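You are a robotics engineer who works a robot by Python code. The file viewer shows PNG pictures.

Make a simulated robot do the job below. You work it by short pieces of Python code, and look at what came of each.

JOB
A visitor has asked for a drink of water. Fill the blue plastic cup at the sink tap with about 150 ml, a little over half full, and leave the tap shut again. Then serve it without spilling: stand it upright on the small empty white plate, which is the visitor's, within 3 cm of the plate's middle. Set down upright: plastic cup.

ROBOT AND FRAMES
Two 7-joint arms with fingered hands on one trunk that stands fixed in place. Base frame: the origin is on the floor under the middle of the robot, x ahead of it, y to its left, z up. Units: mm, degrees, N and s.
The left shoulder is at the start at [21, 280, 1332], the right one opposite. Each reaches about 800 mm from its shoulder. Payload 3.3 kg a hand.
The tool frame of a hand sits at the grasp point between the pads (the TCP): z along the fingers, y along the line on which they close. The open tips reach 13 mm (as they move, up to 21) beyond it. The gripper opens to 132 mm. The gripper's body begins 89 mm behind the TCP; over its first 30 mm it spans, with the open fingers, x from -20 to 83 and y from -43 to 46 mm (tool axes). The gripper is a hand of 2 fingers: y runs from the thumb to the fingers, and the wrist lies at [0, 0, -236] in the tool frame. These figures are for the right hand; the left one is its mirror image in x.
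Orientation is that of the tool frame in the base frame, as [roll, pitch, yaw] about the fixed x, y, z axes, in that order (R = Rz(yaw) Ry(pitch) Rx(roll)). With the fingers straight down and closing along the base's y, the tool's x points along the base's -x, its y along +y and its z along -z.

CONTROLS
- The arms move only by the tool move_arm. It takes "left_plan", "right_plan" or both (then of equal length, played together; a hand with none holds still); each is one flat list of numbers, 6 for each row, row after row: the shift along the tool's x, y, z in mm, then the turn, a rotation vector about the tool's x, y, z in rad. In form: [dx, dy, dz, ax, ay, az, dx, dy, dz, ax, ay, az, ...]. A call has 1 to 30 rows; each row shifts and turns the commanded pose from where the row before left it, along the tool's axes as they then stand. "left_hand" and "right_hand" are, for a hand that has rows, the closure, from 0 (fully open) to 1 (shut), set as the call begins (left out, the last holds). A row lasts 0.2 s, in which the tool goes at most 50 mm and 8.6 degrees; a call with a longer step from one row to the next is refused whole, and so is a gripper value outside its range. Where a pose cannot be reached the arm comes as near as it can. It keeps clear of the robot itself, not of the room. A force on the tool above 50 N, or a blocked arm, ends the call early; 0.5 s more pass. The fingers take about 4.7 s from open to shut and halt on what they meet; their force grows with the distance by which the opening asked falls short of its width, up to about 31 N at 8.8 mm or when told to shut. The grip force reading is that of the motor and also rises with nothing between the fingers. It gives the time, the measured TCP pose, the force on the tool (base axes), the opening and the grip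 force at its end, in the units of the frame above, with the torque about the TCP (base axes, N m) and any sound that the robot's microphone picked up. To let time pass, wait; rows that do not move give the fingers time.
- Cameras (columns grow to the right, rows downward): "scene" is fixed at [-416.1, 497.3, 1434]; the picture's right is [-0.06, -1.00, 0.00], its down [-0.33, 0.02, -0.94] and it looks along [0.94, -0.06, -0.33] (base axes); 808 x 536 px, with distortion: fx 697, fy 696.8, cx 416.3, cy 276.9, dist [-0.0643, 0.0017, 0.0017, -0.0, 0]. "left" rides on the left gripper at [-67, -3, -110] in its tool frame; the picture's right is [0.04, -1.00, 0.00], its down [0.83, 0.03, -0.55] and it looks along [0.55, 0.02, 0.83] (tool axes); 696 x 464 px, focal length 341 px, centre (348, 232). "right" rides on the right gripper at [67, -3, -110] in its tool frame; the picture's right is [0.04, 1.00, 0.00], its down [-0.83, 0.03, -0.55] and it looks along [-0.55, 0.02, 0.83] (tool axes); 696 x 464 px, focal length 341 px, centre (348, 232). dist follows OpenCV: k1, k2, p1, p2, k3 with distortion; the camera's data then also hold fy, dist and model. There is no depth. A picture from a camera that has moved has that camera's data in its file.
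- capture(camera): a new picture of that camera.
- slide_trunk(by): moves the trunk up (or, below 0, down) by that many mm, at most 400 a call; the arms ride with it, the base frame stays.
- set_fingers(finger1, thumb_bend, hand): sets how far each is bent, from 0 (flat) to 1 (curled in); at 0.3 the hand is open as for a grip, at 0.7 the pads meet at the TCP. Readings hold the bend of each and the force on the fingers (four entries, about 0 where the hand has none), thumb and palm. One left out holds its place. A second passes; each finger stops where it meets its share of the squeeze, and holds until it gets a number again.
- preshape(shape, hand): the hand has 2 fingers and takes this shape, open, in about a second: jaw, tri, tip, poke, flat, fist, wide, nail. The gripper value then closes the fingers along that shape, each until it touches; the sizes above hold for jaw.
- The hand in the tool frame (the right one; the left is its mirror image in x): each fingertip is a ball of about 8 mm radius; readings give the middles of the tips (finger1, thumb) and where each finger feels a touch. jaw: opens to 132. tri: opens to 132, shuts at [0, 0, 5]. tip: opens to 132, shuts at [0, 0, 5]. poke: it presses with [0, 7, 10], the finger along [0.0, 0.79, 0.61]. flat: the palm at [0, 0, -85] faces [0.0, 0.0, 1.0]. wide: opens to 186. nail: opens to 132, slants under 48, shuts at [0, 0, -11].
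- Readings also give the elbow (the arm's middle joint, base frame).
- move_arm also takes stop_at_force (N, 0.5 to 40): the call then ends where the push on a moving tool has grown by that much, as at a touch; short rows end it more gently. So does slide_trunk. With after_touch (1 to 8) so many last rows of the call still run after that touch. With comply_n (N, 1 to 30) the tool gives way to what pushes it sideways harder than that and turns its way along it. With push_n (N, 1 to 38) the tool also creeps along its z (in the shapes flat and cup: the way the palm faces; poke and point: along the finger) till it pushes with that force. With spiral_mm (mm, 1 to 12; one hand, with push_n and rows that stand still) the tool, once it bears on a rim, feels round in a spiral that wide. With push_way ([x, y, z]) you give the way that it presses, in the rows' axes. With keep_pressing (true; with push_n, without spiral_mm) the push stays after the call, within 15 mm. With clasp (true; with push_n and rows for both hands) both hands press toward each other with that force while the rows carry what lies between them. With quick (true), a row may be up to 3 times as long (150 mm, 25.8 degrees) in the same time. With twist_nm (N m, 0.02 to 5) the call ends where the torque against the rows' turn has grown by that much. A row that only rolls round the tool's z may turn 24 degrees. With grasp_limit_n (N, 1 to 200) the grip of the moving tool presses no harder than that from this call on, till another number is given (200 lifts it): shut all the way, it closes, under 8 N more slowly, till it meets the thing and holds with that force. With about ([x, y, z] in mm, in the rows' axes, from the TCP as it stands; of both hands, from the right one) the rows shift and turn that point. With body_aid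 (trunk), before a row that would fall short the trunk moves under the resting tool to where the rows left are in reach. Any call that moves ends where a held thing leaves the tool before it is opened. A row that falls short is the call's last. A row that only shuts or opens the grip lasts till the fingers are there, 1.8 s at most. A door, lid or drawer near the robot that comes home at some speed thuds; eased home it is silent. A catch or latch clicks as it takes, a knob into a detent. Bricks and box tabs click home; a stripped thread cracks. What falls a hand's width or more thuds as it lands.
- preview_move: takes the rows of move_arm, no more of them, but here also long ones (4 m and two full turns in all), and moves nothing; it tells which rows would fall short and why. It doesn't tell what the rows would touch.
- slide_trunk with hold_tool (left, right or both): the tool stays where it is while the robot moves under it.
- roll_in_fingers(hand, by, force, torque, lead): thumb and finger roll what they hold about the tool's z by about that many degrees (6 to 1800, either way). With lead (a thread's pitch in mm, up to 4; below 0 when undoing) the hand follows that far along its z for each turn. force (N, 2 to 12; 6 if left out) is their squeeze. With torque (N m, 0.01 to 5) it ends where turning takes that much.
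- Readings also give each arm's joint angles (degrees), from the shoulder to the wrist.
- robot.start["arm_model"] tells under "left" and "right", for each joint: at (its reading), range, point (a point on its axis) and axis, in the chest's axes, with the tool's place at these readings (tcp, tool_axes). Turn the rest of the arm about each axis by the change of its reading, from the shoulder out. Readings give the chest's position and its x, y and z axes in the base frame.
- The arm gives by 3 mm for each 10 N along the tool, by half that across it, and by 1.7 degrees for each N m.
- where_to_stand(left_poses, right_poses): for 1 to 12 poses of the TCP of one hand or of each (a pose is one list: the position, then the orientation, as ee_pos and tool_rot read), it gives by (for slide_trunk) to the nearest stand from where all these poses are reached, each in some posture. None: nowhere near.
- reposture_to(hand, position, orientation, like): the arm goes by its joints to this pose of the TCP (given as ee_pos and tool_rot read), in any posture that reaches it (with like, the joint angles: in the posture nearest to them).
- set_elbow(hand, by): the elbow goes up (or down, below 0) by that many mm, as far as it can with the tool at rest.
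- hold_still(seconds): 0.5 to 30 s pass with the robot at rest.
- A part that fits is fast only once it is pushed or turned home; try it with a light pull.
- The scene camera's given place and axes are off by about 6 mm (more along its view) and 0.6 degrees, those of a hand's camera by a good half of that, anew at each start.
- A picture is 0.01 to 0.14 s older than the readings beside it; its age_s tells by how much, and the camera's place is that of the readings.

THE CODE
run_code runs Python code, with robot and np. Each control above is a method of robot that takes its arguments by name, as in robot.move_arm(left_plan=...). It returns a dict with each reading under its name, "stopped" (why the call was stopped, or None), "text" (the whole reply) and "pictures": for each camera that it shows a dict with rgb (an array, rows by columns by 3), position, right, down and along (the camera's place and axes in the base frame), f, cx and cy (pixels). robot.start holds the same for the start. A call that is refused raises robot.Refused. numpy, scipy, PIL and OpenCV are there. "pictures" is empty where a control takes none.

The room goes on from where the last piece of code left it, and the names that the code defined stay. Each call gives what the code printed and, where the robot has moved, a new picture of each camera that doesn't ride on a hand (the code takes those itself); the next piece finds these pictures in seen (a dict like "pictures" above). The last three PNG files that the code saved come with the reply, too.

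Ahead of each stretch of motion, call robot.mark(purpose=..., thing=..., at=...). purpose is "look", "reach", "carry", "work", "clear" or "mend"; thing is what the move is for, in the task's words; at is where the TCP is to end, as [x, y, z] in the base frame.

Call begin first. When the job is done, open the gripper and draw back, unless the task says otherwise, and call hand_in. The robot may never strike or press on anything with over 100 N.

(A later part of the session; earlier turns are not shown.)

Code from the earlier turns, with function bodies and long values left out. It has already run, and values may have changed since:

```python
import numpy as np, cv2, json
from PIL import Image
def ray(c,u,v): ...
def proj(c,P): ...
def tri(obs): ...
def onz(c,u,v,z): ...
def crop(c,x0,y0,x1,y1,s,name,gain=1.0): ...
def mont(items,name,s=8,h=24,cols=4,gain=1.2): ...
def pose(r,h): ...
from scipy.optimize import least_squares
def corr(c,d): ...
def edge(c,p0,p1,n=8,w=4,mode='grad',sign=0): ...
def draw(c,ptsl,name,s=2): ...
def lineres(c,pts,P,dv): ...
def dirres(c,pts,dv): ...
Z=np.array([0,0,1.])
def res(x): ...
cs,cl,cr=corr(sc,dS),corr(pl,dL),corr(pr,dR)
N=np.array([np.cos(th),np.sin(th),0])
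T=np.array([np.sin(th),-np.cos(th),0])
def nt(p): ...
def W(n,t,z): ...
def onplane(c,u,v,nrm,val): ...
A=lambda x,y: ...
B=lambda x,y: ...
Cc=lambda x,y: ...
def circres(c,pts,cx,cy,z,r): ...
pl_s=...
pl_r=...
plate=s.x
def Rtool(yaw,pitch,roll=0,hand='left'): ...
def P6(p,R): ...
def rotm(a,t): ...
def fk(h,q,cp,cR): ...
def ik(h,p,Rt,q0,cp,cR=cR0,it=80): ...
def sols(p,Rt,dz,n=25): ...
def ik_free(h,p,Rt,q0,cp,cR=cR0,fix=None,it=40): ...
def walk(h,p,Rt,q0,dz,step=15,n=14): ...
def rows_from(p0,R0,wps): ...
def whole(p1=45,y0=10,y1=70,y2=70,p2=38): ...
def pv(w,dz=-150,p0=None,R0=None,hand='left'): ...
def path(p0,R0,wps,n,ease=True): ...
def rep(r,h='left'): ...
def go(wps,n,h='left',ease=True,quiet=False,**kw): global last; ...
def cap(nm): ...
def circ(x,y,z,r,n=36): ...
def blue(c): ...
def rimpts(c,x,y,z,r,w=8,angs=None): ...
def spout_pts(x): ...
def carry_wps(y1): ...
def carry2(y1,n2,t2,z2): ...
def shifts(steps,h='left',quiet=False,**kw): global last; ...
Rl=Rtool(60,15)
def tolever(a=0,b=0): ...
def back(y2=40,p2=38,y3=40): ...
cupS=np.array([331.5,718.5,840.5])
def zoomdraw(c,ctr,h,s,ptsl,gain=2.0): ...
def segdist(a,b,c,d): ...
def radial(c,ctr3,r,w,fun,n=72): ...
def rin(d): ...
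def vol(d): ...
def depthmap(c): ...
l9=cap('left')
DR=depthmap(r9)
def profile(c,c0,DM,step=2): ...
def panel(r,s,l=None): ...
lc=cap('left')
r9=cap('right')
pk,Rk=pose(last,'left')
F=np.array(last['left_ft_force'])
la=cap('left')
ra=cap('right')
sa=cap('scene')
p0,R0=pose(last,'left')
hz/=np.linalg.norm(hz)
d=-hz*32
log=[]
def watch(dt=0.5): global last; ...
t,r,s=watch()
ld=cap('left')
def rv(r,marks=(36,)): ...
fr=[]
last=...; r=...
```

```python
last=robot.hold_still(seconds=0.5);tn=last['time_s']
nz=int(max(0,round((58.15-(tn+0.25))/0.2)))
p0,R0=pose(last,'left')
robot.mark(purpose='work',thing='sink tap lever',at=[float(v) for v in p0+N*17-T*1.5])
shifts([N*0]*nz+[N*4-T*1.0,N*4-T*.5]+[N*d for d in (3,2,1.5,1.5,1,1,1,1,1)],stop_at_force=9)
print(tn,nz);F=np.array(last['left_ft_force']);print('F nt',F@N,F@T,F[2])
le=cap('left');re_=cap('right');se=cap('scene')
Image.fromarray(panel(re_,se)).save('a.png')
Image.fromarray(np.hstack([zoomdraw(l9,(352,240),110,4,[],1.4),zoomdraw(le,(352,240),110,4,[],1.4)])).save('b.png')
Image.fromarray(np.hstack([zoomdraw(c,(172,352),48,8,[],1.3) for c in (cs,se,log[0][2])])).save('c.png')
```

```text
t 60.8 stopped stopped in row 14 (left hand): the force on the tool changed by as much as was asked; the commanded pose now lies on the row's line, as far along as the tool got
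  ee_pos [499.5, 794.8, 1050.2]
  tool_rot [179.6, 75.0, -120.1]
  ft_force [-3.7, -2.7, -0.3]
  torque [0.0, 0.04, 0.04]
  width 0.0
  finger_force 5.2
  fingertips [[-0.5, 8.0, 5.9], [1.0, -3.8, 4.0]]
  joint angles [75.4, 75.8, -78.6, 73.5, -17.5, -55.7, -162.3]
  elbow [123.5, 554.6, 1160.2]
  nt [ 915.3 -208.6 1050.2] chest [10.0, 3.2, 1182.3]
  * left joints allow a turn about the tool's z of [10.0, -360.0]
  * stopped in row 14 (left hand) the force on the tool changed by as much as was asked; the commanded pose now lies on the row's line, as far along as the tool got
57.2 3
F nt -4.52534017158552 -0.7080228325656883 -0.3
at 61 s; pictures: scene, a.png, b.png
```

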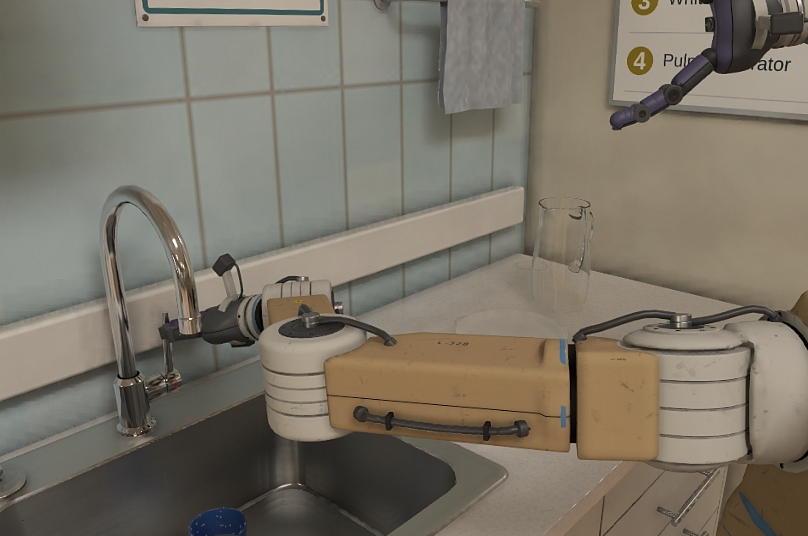

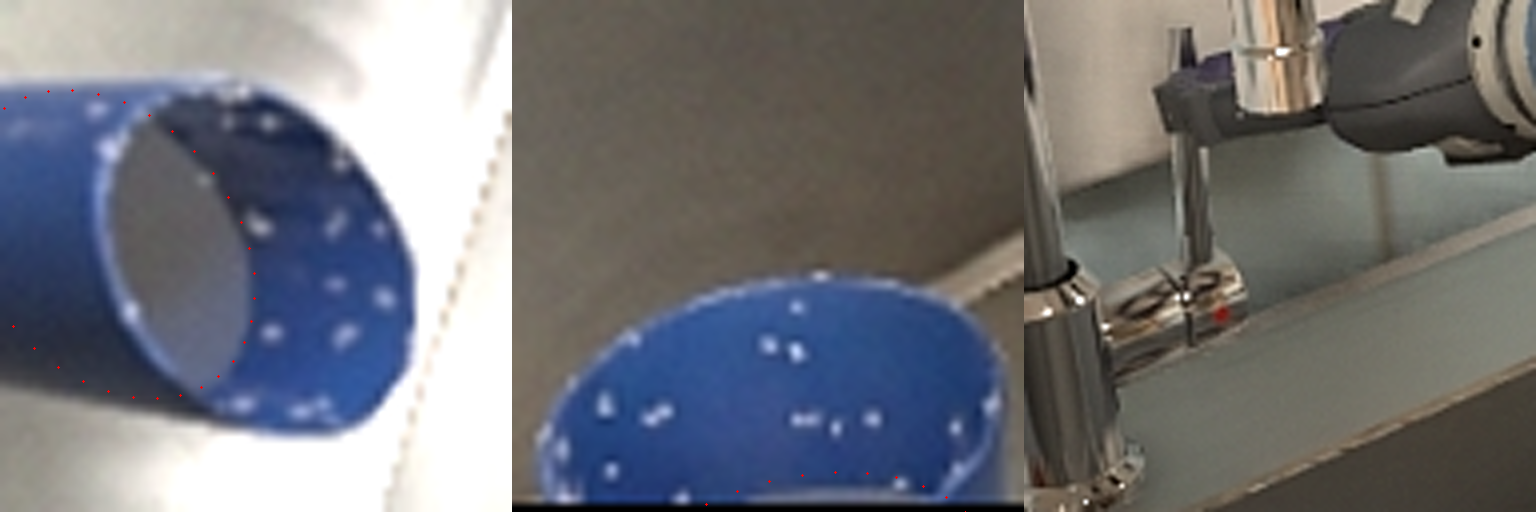

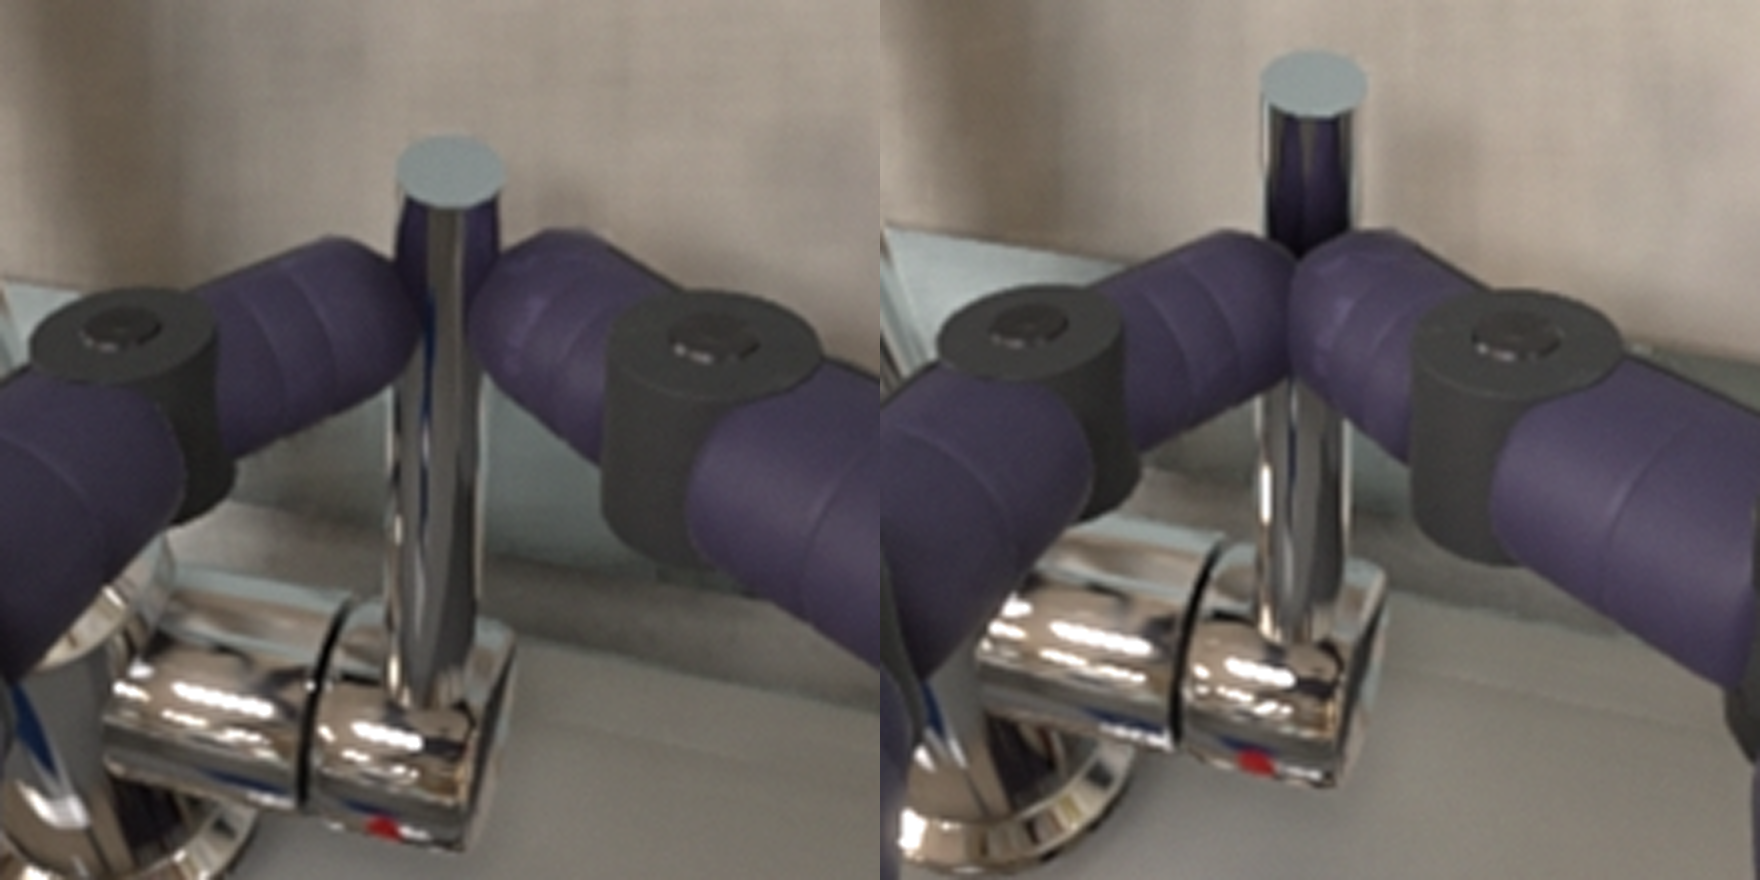

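```python
p0,R0=pose(last,'left')
def tocup(y2,p2):
    Rc=Rtool(y2,p2);g=np.array([cupS[0],cupS[1],817.5])-3.5*Rc[:,2]
    return [(W(853,-190,1050),Rtool(59,16)),(W(782,-174,1002),Rtool(52,26)),(W(730,-218,925),Rtool((y2*2+52)/3,p2-4)),(g+Z*48-N*22,Rc)],g,Rc
def toplate(g,y2,p2):
    Rp=Rtool(0,p2);e=np.array([plate[0],plate[1],1015.])-3.5*Rp[:,2]*[1,1,0]
    return [(g+Z*30+T*4,Rtool(y2,p2)),(W(725,-215,925),Rtool(y2-2,p2)),(W(715,-125,1015),Rtool(y2-8,p2)),(W(705,50,1050),Rtool(18,p2)),(W(700,235,1052),Rtool(5,p2)),(e+Z*18-T*14,Rp),(e,Rp)]
for y2 in (35,42,50):
  for p2 in (38,40,42):
    w,g,Rc=tocup(y2,p2);w2=toplate(g,y2,p2)
    print(y2,p2,pv(path(p0,R0,w,14)+[(g,Rc)]+path(g,Rc,w2,14)+[(w2[-1][0]-Z*25,w2[-1][1])],0,p0,R0))
Image.fromarray(np.hstack([zoomdraw(c,(172,352),48,8,[],1.3) for c in (cs,se)])).save('c.png')
```

```text
35 38 every row is in reach
35 40 every row is in reach
35 42 every row is in reach
42 38 every row is in reach
42 40 every row is in reach
42 42 every row is in reach
50 38 every row is in reach
50 40 every row is in reach
50 42 every row is in reach
at 61 s; pictures: scene, c.png
```

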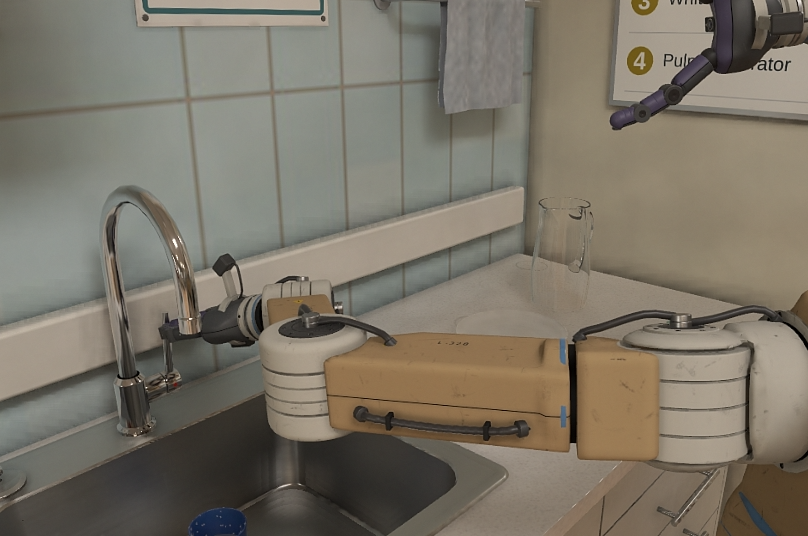

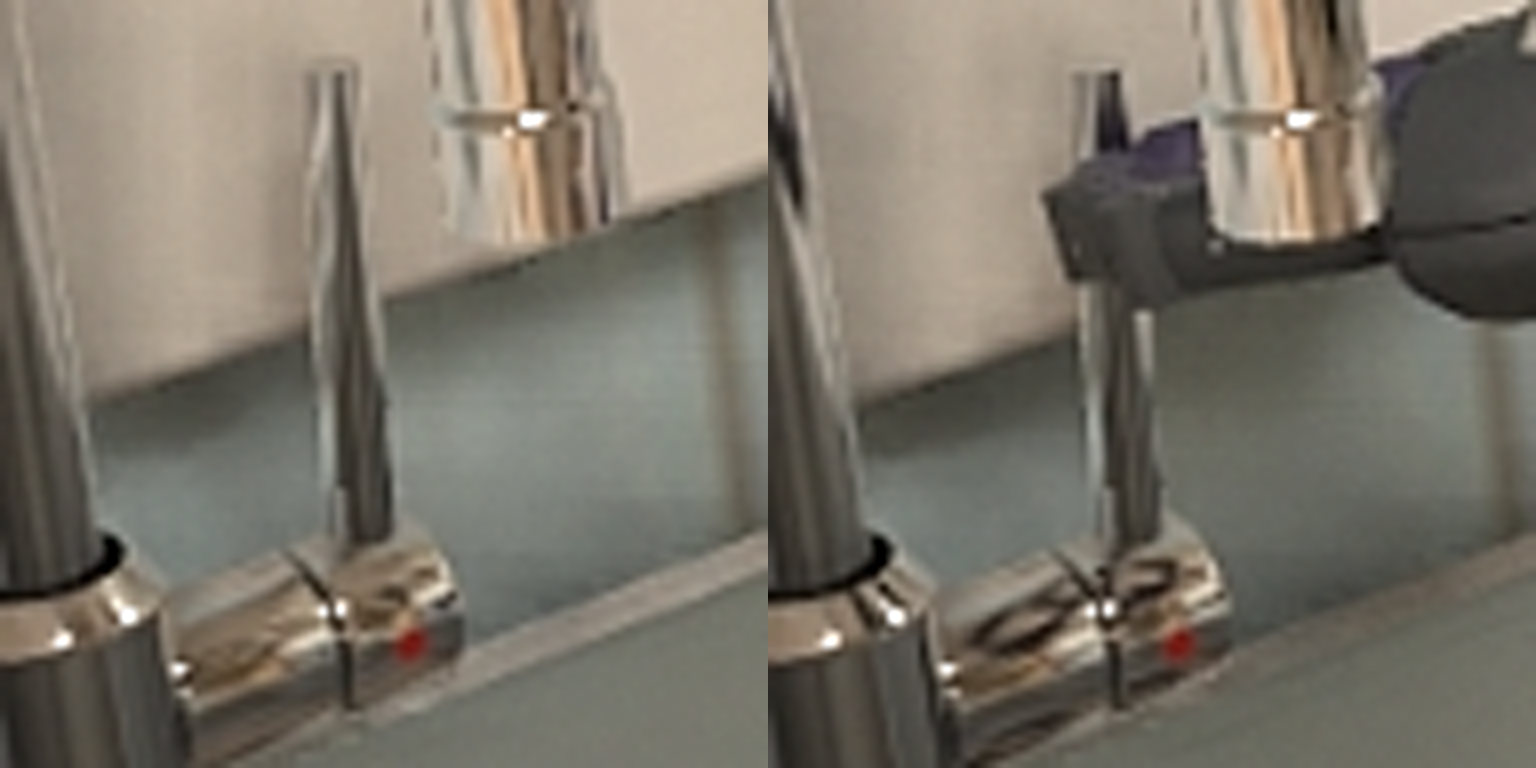

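```python
w,g,Rc=tocup(42,41)
robot.mark(purpose='reach',thing='blue plastic cup',at=[float(v) for v in g])
go(w,18,left_hand=0.26)
lf=cap('left')
def fitrim(c,c0,w=9):
    rp,st=radial(c,np.array(c0),36.2,w,lambda g:g[...,0]-g[...,2])
    s=least_squares(lambda x:circres(c,rp,x[0],x[1],x[2],36.3),c0,loss='soft_l1',f_scale=.15)
    return s.x,rp,np.median(np.abs(s.fun))
cf,rp,e=fitrim(lf,cupS);print('rim',cf,e)
wp,st=radial(lf,cf-Z*38,rin(38),7,lambda g:-g[...,0])
s=least_squares(lambda x:circres(lf,wp,cf[0],cf[1],cf[2]-x[0],x[1]),[38,31],loss='soft_l1',f_scale=.2);print('water depth,r',s.x,vol(s.x[0]))
draw(lf,[rp-.5,wp-.5],'a.png')
```

```text
t 64.9 stopped None
  ee_pos [313.8, 702.5, 867.9]
  tool_rot [-179.7, 49.3, -137.9]
  ft_force [0.4, -1.0, -0.2]
  torque [-0.02, -0.05, -0.03]
  width 97.0
  finger_force 0.1
  fingertips [[-0.4, 56.6, 4.5], [0.0, -57.2, 4.6]]
  joint angles [50.2, 105.4, -92.3, 108.8, -5.1, -33.9, -150.0]
  elbow [-12.4, 570.1, 1218.0]
  nt [ 718.7 -274.7  867.9] chest [8.7, 3.9, 1182.6]
  * left joints allow a turn about the tool's z of [20.0, -360.0]
rim [330.6 718.8 841.7] 0.11241024021681056
water depth,r [38.7 32.3] 142.01234493687866
at 65 s; pictures: scene, a.png
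```

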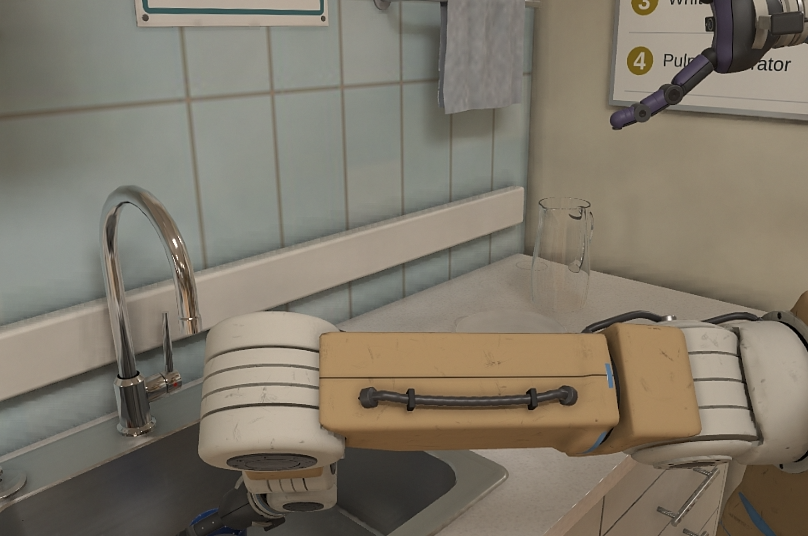

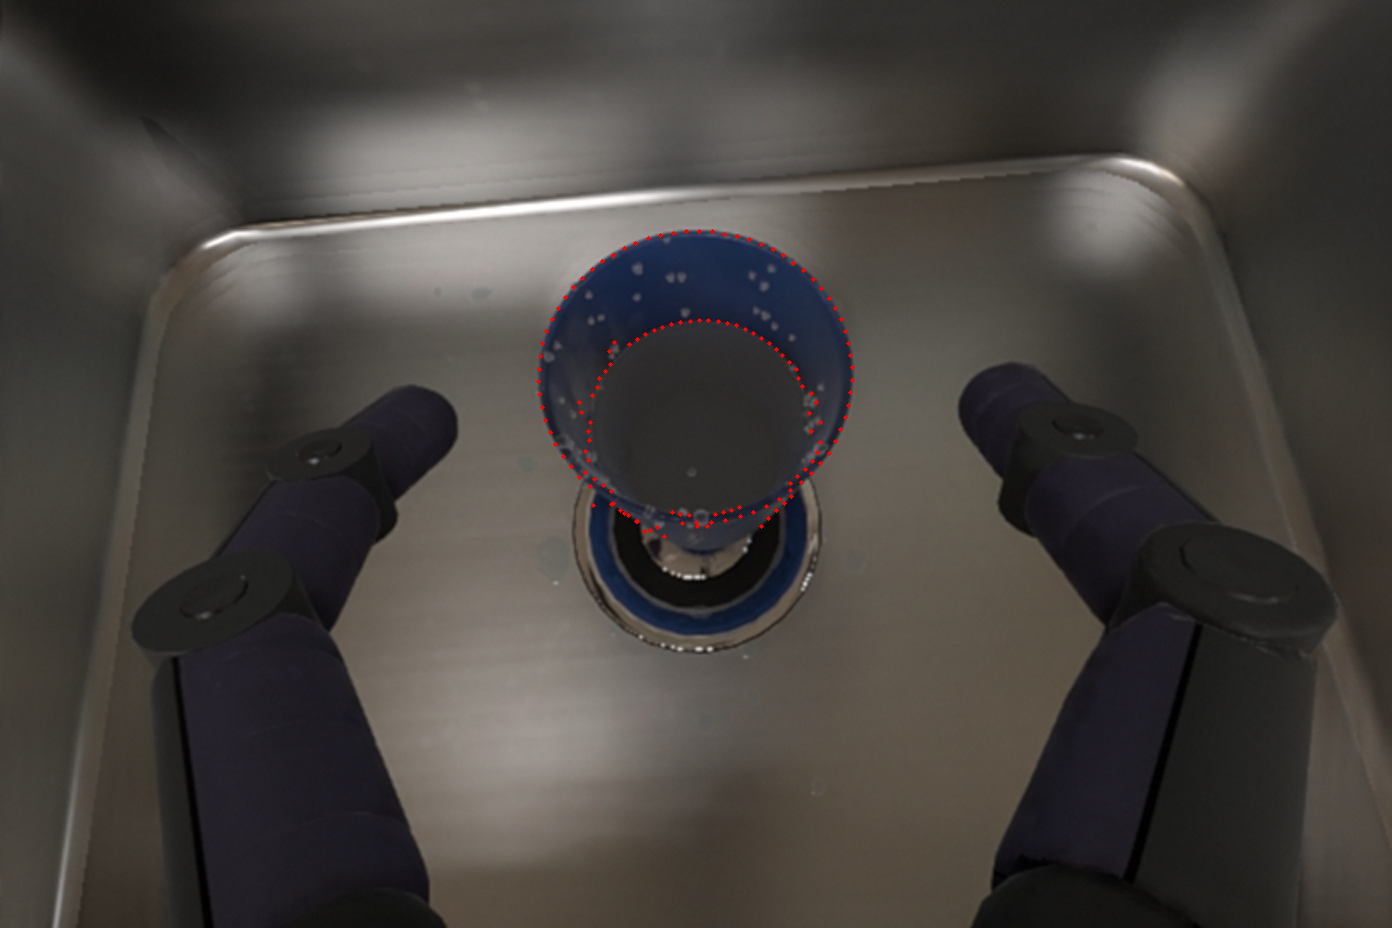

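```python
g=np.array([cf[0]+.3,cf[1],819.0])-3.5*Rc[:,2]
go([(g,Rc)],6,left_hand=0.32)
lg=cap('left');cg,rp,e=fitrim(lg,cf);p,R_=pose(last,'left');print(cg,e,'rim in tool',R_.T@(cg-p))
hz=R_[:,2]*[1,1,0];hz/=np.linalg.norm(hz);off=(p+4.7*R_[:,2]-cg)@hz;print('tips beyond axis',off)
if -1.5<off<3.5 and abs((R_.T@(cg-p))[1])<4:
    last=robot.move_arm(left_plan=[0]*6,left_hand=1.0,grasp_limit_n=12);rep(last)
    lh=cap('left');ch,rp,e=fitrim(lh,cg);print(ch,e);draw(lh,[],'a.png')
    pg2,Rg2=pose(last,'left')
    w2=toplate(pg2,42,41);pp=path(pg2,Rg2,w2,29)
    print(pv(pp+[(w2[-1][0]-Z*25,w2[-1][1])],0,pg2,Rg2))
    for p,R_ in pp: print(nt(p),nt(p+R_@[-75,0,-110]))
```

```text
t 66.3 stopped None
  ee_pos [331.0, 719.1, 821.6]
  tool_rot [179.8, 48.8, -138.2]
  ft_force [-1.1, 0.2, -0.9]
  torque [-0.02, 0.0, -0.01]
  width 88.8
  finger_force 0.1
  fingertips [[-0.5, 53.1, 5.5], [0.0, -53.4, 5.2]]
  joint angles [47.4, 96.6, -95.1, 97.7, 0.3, -31.5, -150.3]
  elbow [20.8, 574.3, 1183.5]
  nt [ 742.6 -274.3  821.6] chest [8.9, 4.0, 1182.6]
  * left joints allow a turn about the tool's z of [20.0, -320.0]
[330.7 718.5 840.4] 0.07370554628327142 rim in tool [-13.7  -0.2 -12.8]
tips beyond axis 4.1744951299507225
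at 66 s; pictures: scene
```

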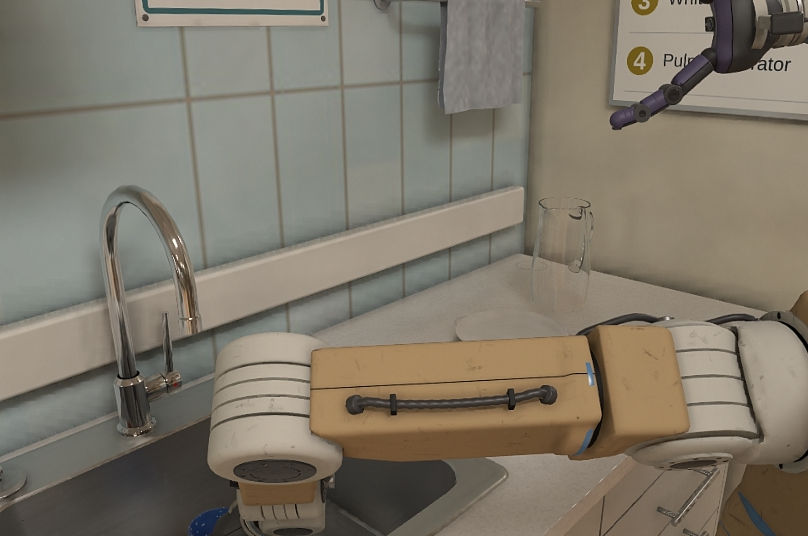

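```python
shifts([-hz*3-Z*1,Z*0,Z*0,Z*0,Z*0,Z*0,Z*0],left_hand=1.0,grasp_limit_n=12)
lh=cap('left');ch,rp,e=fitrim(lh,cg);print(ch,e);draw(lh,[],'a.png')
pg2,Rg2=pose(last,'left');print('tips beyond',(pg2+4.7*Rg2[:,2]-ch)@hz)
w2=toplate(pg2,42,41);pp=path(pg2,Rg2,w2,29)
print(pv(pp+[(w2[-1][0]-Z*25,w2[-1][1])],0,pg2,Rg2))
for p,R_ in pp: print(nt(p),nt(p+R_@[-75,0,-110]))
```

```text
t 68.8 stopped None
  ee_pos [327.5, 716.3, 819.1]
  tool_rot [179.8, 48.8, -138.2]
  ft_force [0.0, -0.5, 0.3]
  torque [0.01, 0.02, -0.04]
  width 62.8
  finger_force 11.5
  fingertips [[-0.3, 36.5, 5.3], [0.4, -42.8, 4.4]]
  joint angles [46.9, 96.7, -95.6, 98.1, 1.2, -31.7, -150.4]
  elbow [19.5, 573.0, 1186.2]
  nt [ 738.1 -274.8  819.1] chest [8.9, 3.9, 1182.6]
  * left_mean force [0.07, 0.15, 0.07]
  * left_touch [[0.7, 31.7, 4.0], [-1.3, -37.6, 4.0]]
  * right_mean force [-0.11, 0.04, 0.05]
  * left joints allow a turn about the tool's z of [20.0, -320.0]
[333.  716.4 839.8] 0.13949741855984144
tips beyond -0.6179205193929175
every row is in reach
[ 738.2 -274.7  820.7] [ 704.8 -276.2  949.6]
[ 738.3 -274.3  826.9] [ 704.8 -275.9  955.7]
[ 738.2 -272.9  838.1] [ 704.6 -274.6  966.9]
[ 738.  -269.6  853.5] [ 704.3 -271.4  982.2]
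[ 736.2 -261.   871.8] [ 702.4 -262.9 1000.6]
[ 732.  -244.9  892.5] [ 698.3 -247.2 1021.3]
[ 726.9 -224.1  914.8] [ 693.2 -226.8 1043.6]
[ 723.1 -203.5  939.1] [ 689.4 -206.8 1067.9]
[ 720.3 -182.   966.1] [ 686.7 -186.1 1094.8]
[ 718.  -159.3  991.3] [ 684.6 -164.2 1120. ]
[ 715.9 -134.7 1010.3] [ 682.6 -140.8 1139.1]
[ 713.6 -107.8 1021.3] [ 680.5 -115.  1150. ]
[ 711.4  -77.7 1030.4] [ 678.8  -86.5 1159.2]
[ 709.5  -45.5 1038.3] [ 677.4  -56.1 1167. ]
[ 707.8  -12.1 1044.4] [ 676.3  -24.4 1173.1]
[ 706.2   21.5 1048.4] [ 675.5    7.4 1177.2]
[ 704.8   54.2 1050.1] [ 674.8   38.7 1178.9]
[ 703.6   86.7 1050.7] [ 674.2   69.9 1179.5]
[ 702.4  119.4 1051.2] [ 673.8  101.4 1180. ]
[ 701.5  152.2 1051.6] [ 673.6  133.1 1180.3]
[ 700.8  184.8 1051.8] [ 673.6  164.7 1180.6]
[ 700.2  216.1 1052. ] [ 673.8  194.9 1180.7]
[ 699.9  244.9 1051.5] [ 674.3  222.8 1180.2]
[ 700.   271.5 1045.9] [ 675.3  248.4 1174.7]
[ 700.1  291.8 1038.1] [ 676.1  268.  1166.9]
[ 700.1  304.3 1030.5] [ 676.2  280.4 1159.3]
[ 700.1  311.1 1021.7] [ 676.2  287.2 1150.5]
[ 700.1  314.4 1016.4] [ 676.2  290.4 1145.1]
[ 700.1  315.1 1015. ] [ 676.2  291.2 1143.8]
at 69 s; pictures: scene, a.png
```

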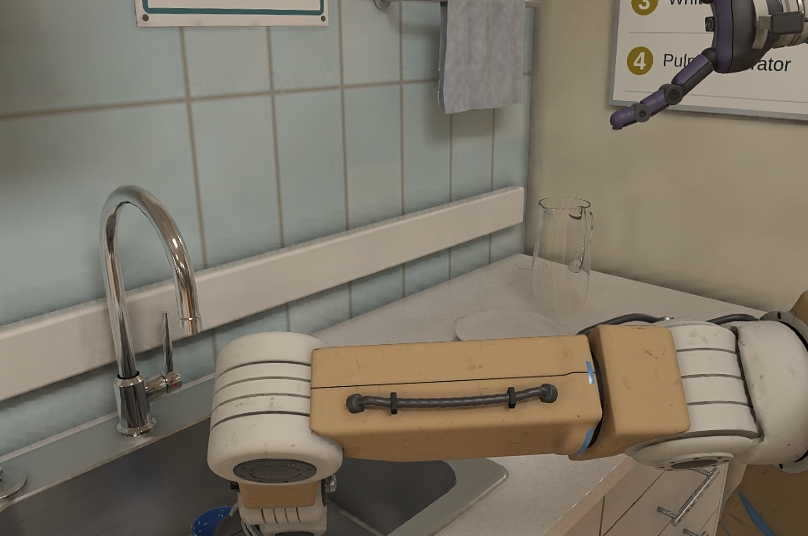

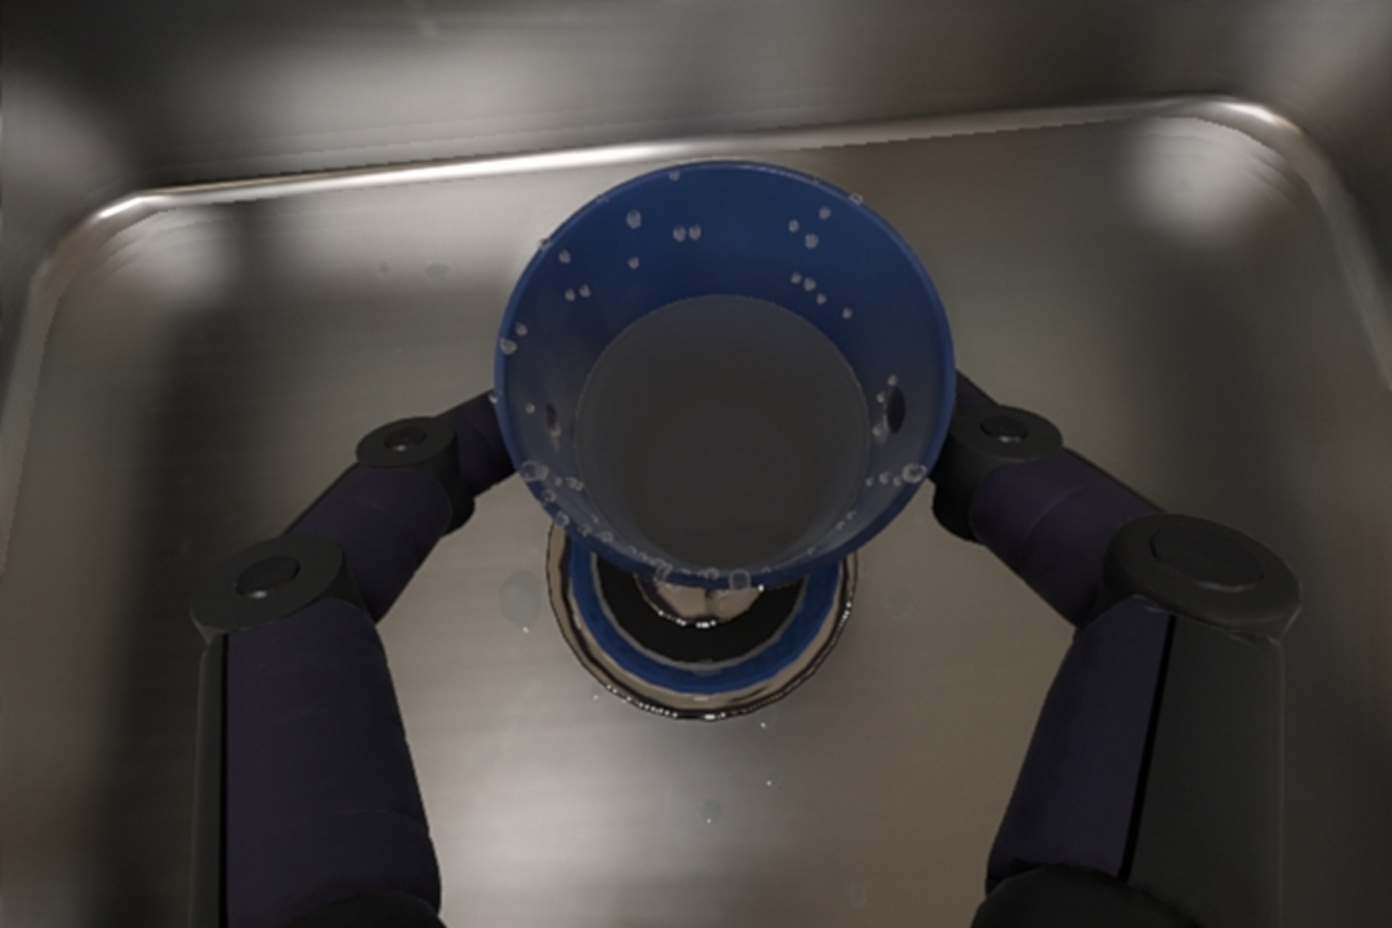

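```python
rimT2=Rg2.T@(ch-pg2);Rp=Rtool(0,41)
eP=np.array([718.5,272.5,0])-Rp@rimT2*[1,1,0]+Z*1017
robot.mark(purpose='carry',thing='blue plastic cup',at=[float(v) for v in eP-Z*19])
go([(pg2+Z*30+T*4,Rtool(42,41)),(W(724,-210,925),Rtool(40,41)),(W(714,-115,1020),Rtool(33,41))],16)
li=cap('left');p,R_=pose(last,'left');ci,rp,e=fitrim(li,p+R_@rimT2);sl=R_.T@(ci-p)-rimT2;print('slip',sl,e)
draw(li,[],'a.png')
w3=[(W(709,-30,1044),Rtool(25,41)),(W(703,110,1052),Rtool(13,41)),(W(700,235,1050),Rtool(5,41)),(eP+Z*14-T*16,Rp),(eP,Rp)]
chk=pv(path(p,R_,w3,20)+[(eP-Z*28,Rp)],0,p,R_);print(chk)
if chk.startswith('every') and np.linalg.norm(sl)<4 and last['stopped'] is None:
    go(w3,20)
    lj=cap('left');p,R_=pose(last,'left');cj,rp,e=fitrim(lj,p+R_@rimT2);print('cup',cj,'slip',R_.T@(cj-p)-rimT2,e)
    draw(lj,[proj(lj,circ(718.5,272.5,932.6,99.4))-.5],'b.png')
```

```text
t 72.5 stopped None
  ee_pos [422.8, 587.8, 1019.0]
  tool_rot [-180.0, 49.2, -147.1]
  ft_force [0.1, -0.6, -1.5]
  torque [-0.03, 0.03, 0.01]
  width 62.8
  finger_force 12.3
  fingertips [[-0.3, 36.5, 5.3], [0.4, -42.8, 4.4]]
  joint angles [67.2, 88.1, -49.2, 118.9, -79.1, -36.1, -124.5]
  elbow [61.4, 574.3, 1181.9]
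  nt [ 714.6 -116.5 1019. ] chest [9.8, 2.8, 1182.0]
  * left_touch [[-0.4, 31.5, 4.0], [-1.1, -36.9, 4.8]]
  * left joints allow a turn about the tool's z of [40.0, -290.0]
slip [-1.3 -1.6  0.3] 0.04656165123224554
every row is in reach
t 77.4 stopped None
  ee_pos [713.0, 274.7, 1018.7]
  tool_rot [-179.6, 48.9, -179.6]
  ft_force [-0.1, -0.9, -1.5]
  torque [0.01, 0.0, 0.0]
  width 62.8
  finger_force 12.2
  fingertips [[-0.3, 36.5, 5.3], [0.4, -42.8, 4.4]]
  joint angles [99.1, 23.9, -94.3, 55.0, -49.6, -18.0, -154.0]
  elbow [305.6, 374.2, 1214.5]
  nt [ 698.3  310.1 1018.7] chest [11.7, 1.9, 1182.6]
  * left_touch [[-0.4, 30.7, 3.6], [-1.0, -37.2, 4.8]]
  * left joints allow a turn about the tool's z of [50.0, -360.0]
cup [ 718.2  270.3 1039.8] slip [-1.  -1.   0.6] 0.09927754330971084
at 77 s; pictures: scene, a.png, b.png
```

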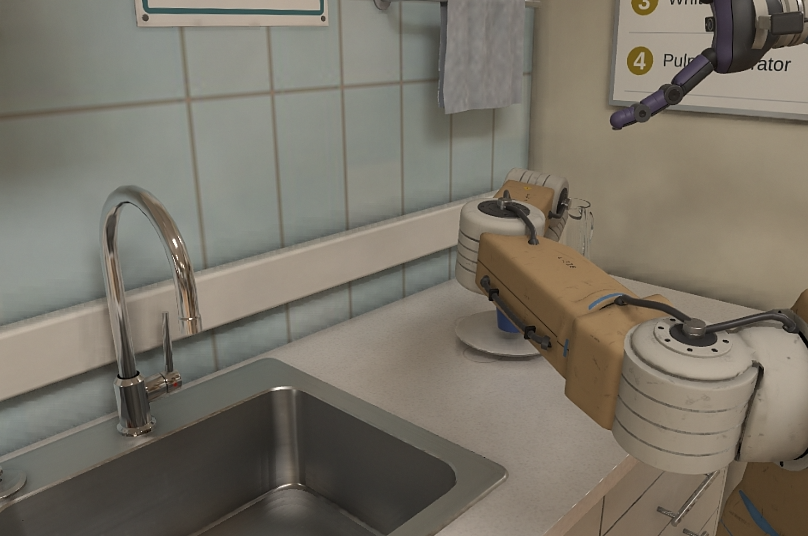

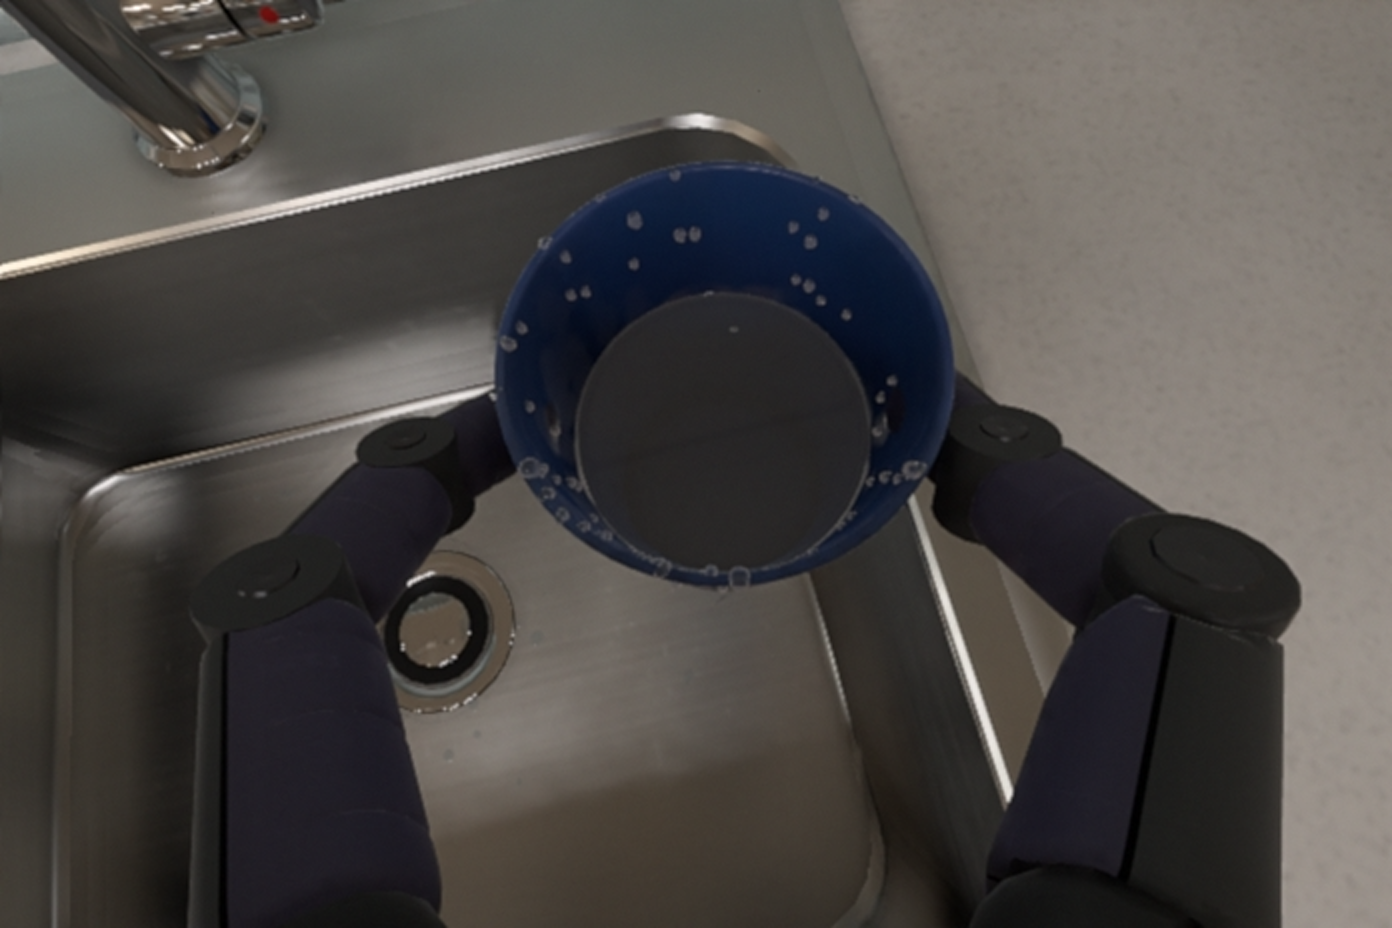

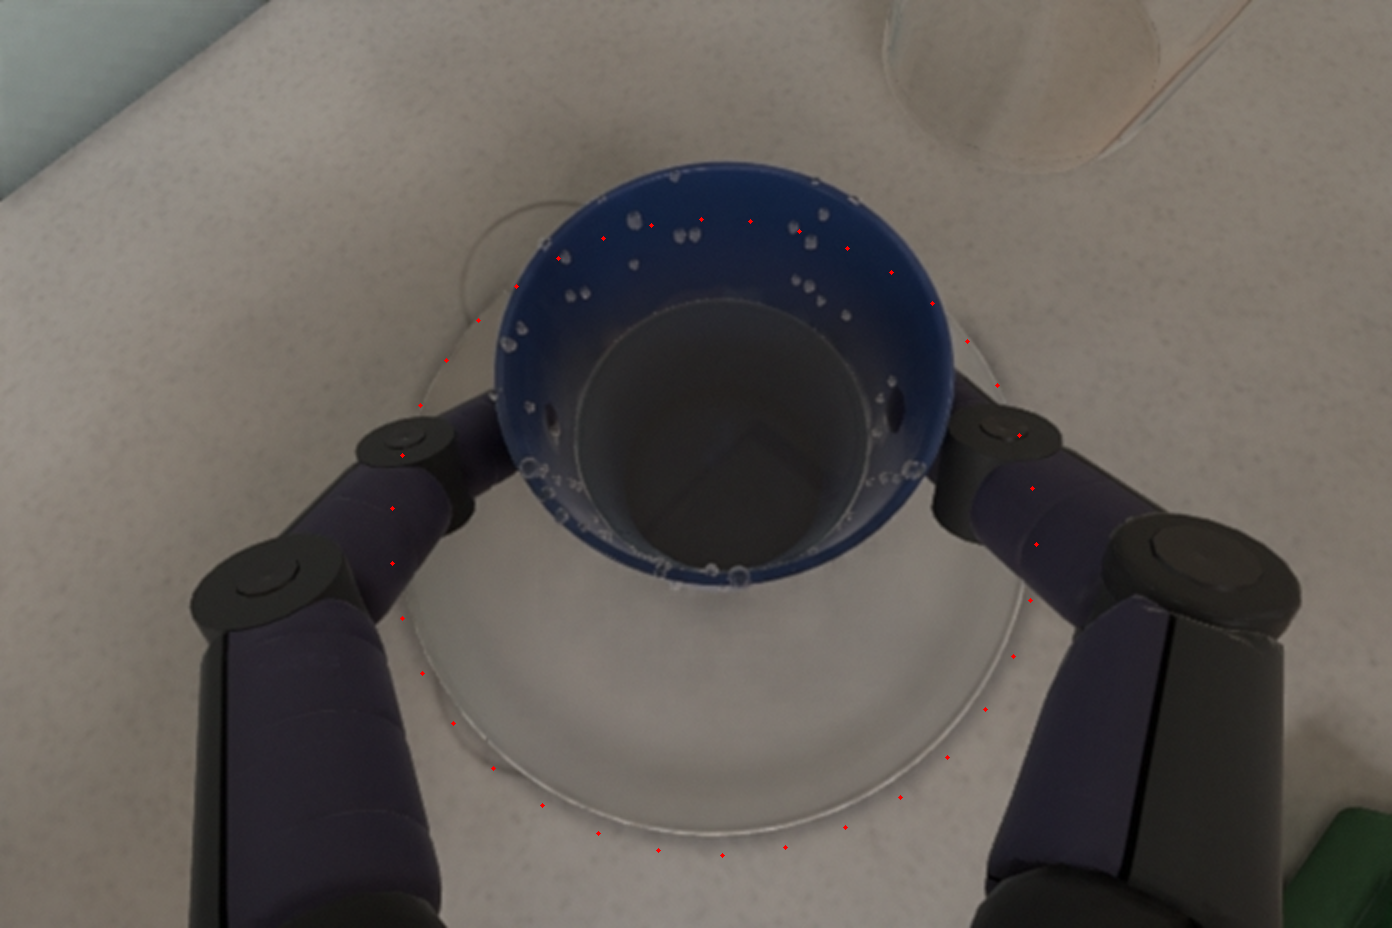

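```python
pl_j=[(x/2,y/2) for x,y in [(412,620),(450,705),(515,770),(600,813),(715,834),(830,815),(925,757),(990,680),(1022,595),(1000,385),(970,338),(425,400),(465,335)]]
s=least_squares(lambda x:np.r_[circres(lj,pl_j,*x),.4*circres(cs,pl_s,*x),.4*circres(cr,pl_r,*x)],plate);print(s.x);plate2=s.x
dxy=np.r_[plate2[:2]-cj[:2],0];dxy=np.clip(dxy,-6,6)
shifts([-Z*4+dxy*.4,-Z*4+dxy*.4,-Z*4+dxy*.2,-Z*3,-Z*2]+[-Z*1.4]*11,stop_at_force=2.5)
lk=cap('left');p,R_=pose(last,'left');ck,rp,e=fitrim(lk,p+R_@rimT2);print('cup',ck,e)
draw(lk,[proj(lk,circ(*plate2))-.5],'a.png')
```

```text
[722.4 272.2 931.5  99.1]
t 80.2 stopped stopped in row 11 (left hand): the force on the tool changed by as much as was asked; the commanded pose now lies on the row's line, as far along as the tool got
  ee_pos [718.1, 276.9, 995.5]
  tool_rot [-179.6, 48.9, -179.6]
  ft_force [0.5, -0.6, -0.2]
  torque [0.0, 0.03, 0.04]
  width 62.8
  finger_force 12.4
  fingertips [[-0.3, 36.5, 5.3], [0.4, -42.8, 4.4]]
  joint angles [96.5, 23.3, -95.4, 53.3, -46.2, -17.8, -155.1]
  elbow [305.1, 366.5, 1204.5]
  nt [703.5 312.1 995.5] chest [11.5, 1.8, 1182.7]
  * left_touch [[-0.8, 31.2, 4.1], [-0.3, -37.4, 5.0]]
  * left joints allow a turn about the tool's z of [50.0, -360.0]
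  * stopped in row 11 (left hand) the force on the tool changed by as much as was asked; the commanded pose now lies on the row's line, as far along as the tool got
cup [ 721.2  272.7 1017.1] 0.07259156678189171
at 80 s; pictures: scene, a.png
```

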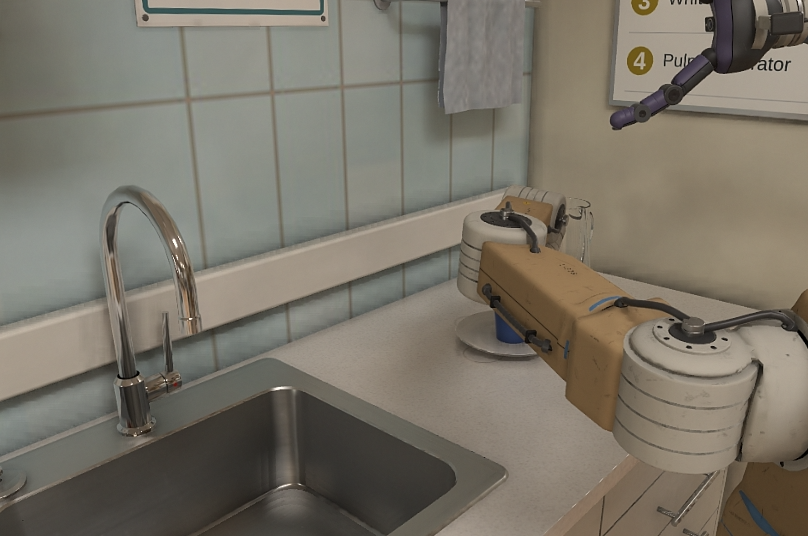

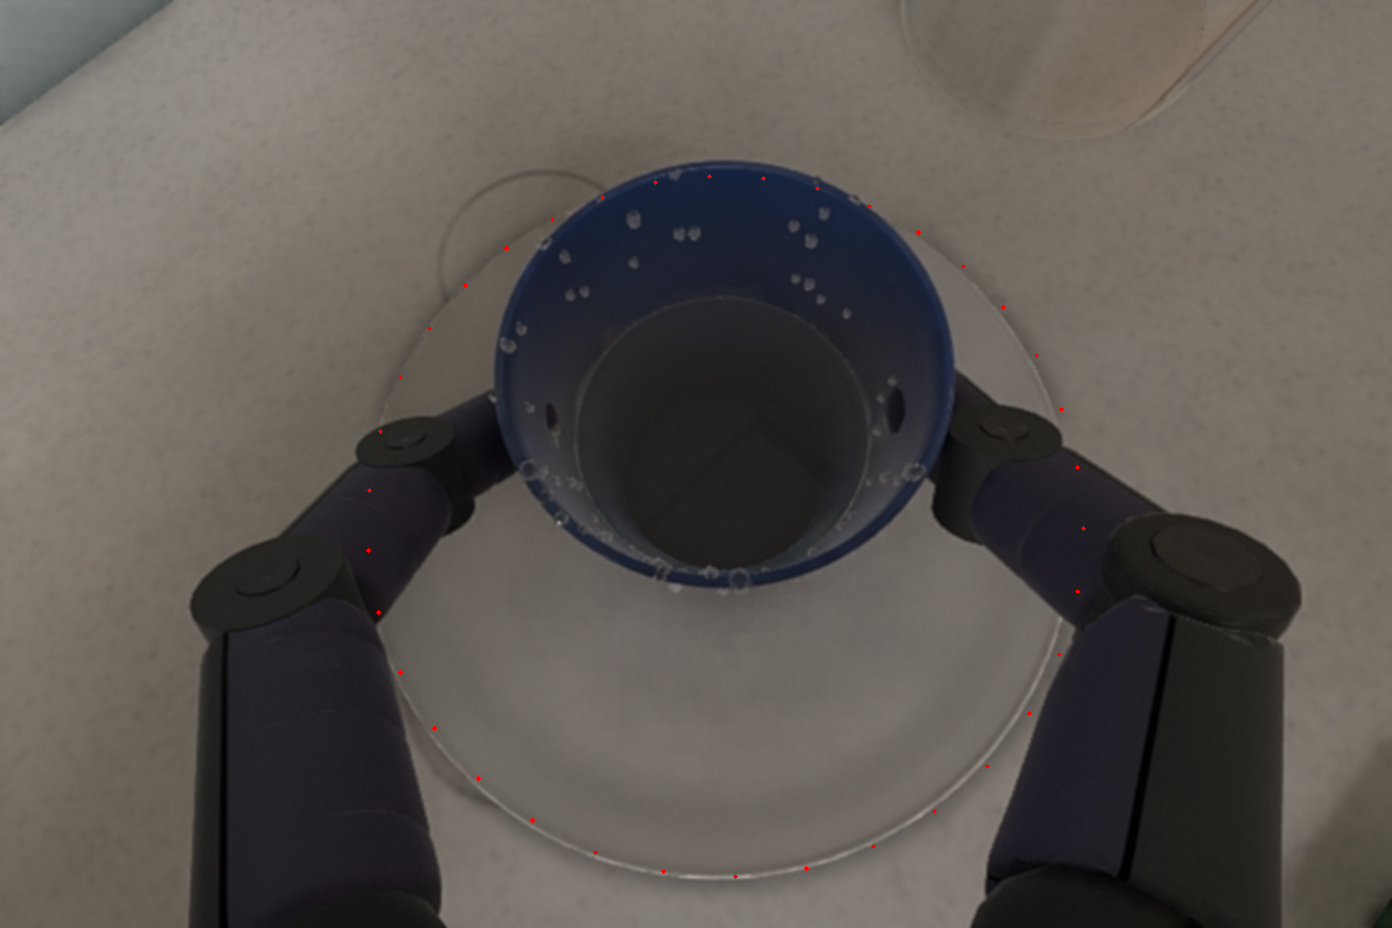

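```python
p0,R0=pose(last,'left')
wb=[(p0-R0[:,2]*60,R0),(p0+np.array([-140,10,95.]),R0)]
chk=pv(path(p0,R0,wb,9),0,p0,R0);print(chk)
robot.mark(purpose='clear',thing='blue plastic cup',at=[float(v) for v in wb[-1][0]])
last=robot.move_arm(left_plan=[0]*6,left_hand=0.27);rep(last)
if chk.startswith('every') and last['left_width']>88:
    go(wb,9,left_hand=0.0)
    lz=cap('left');sz=cap('scene');rz=cap('right')
    cz,rp,e=fitrim(lz,ck,w=6);print('cup',cz,e,'off middle',np.linalg.norm(cz[:2]-plate2[:2]))
    draw(lz,[proj(lz,circ(*plate2))-.5,proj(lz,circ(*(cz-Z*38),31.5))-.5],'a.png')
    Image.fromarray(np.hstack([zoomdraw(c,(180,360),64,6,[],1.3) for c in (cs,sz)])).save('b.png')
    draw(rz,[],'c.png')
```

```text
every row is in reach
t 81.5 stopped None
  ee_pos [718.2, 277.0, 995.7]
  tool_rot [-179.4, 49.0, -179.6]
  ft_force [0.3, -0.1, -0.3]
  torque [-0.02, 0.0, 0.02]
  width 95.7
  finger_force 0.2
  fingertips [[0.5, 55.8, 4.9], [0.0, -57.6, 4.4]]
  joint angles [96.5, 23.3, -95.4, 53.3, -46.2, -17.8, -155.1]
  elbow [305.1, 366.5, 1204.5]
  nt [703.6 312.1 995.7] chest [11.5, 1.8, 1182.7]
  * left_mean force [-0.07, -0.02, -0.19]
  * right_mean force [0.21, 0.0, 0.08]
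  * left joints allow a turn about the tool's z of [50.0, -360.0]
t 83.8 stopped None
  ee_pos [576.9, 286.3, 1090.9]
  tool_rot [179.8, 48.6, 179.7]
  ft_force [-0.6, -0.7, -0.6]
  torque [-0.01, 0.02, 0.01]
  width 131.9
  finger_force 0.1
  fingertips [[0.1, 74.1, 5.2], [-0.1, -74.7, 5.0]]
  joint angles [114.1, 42.4, -92.5, 102.2, -73.5, -23.2, -123.3]
  elbow [244.6, 456.0, 1271.1]
  nt [ 610.3  205.6 1090.9] chest [10.8, 2.5, 1182.9]
  * left joints allow a turn about the tool's z of [50.0, -300.0]
cup [ 715.7  271.5 1022.5] 0.5743920174291652 off middle 6.7449817644841
at 84 s; pictures: scene, a.png, b.png, c.png
```

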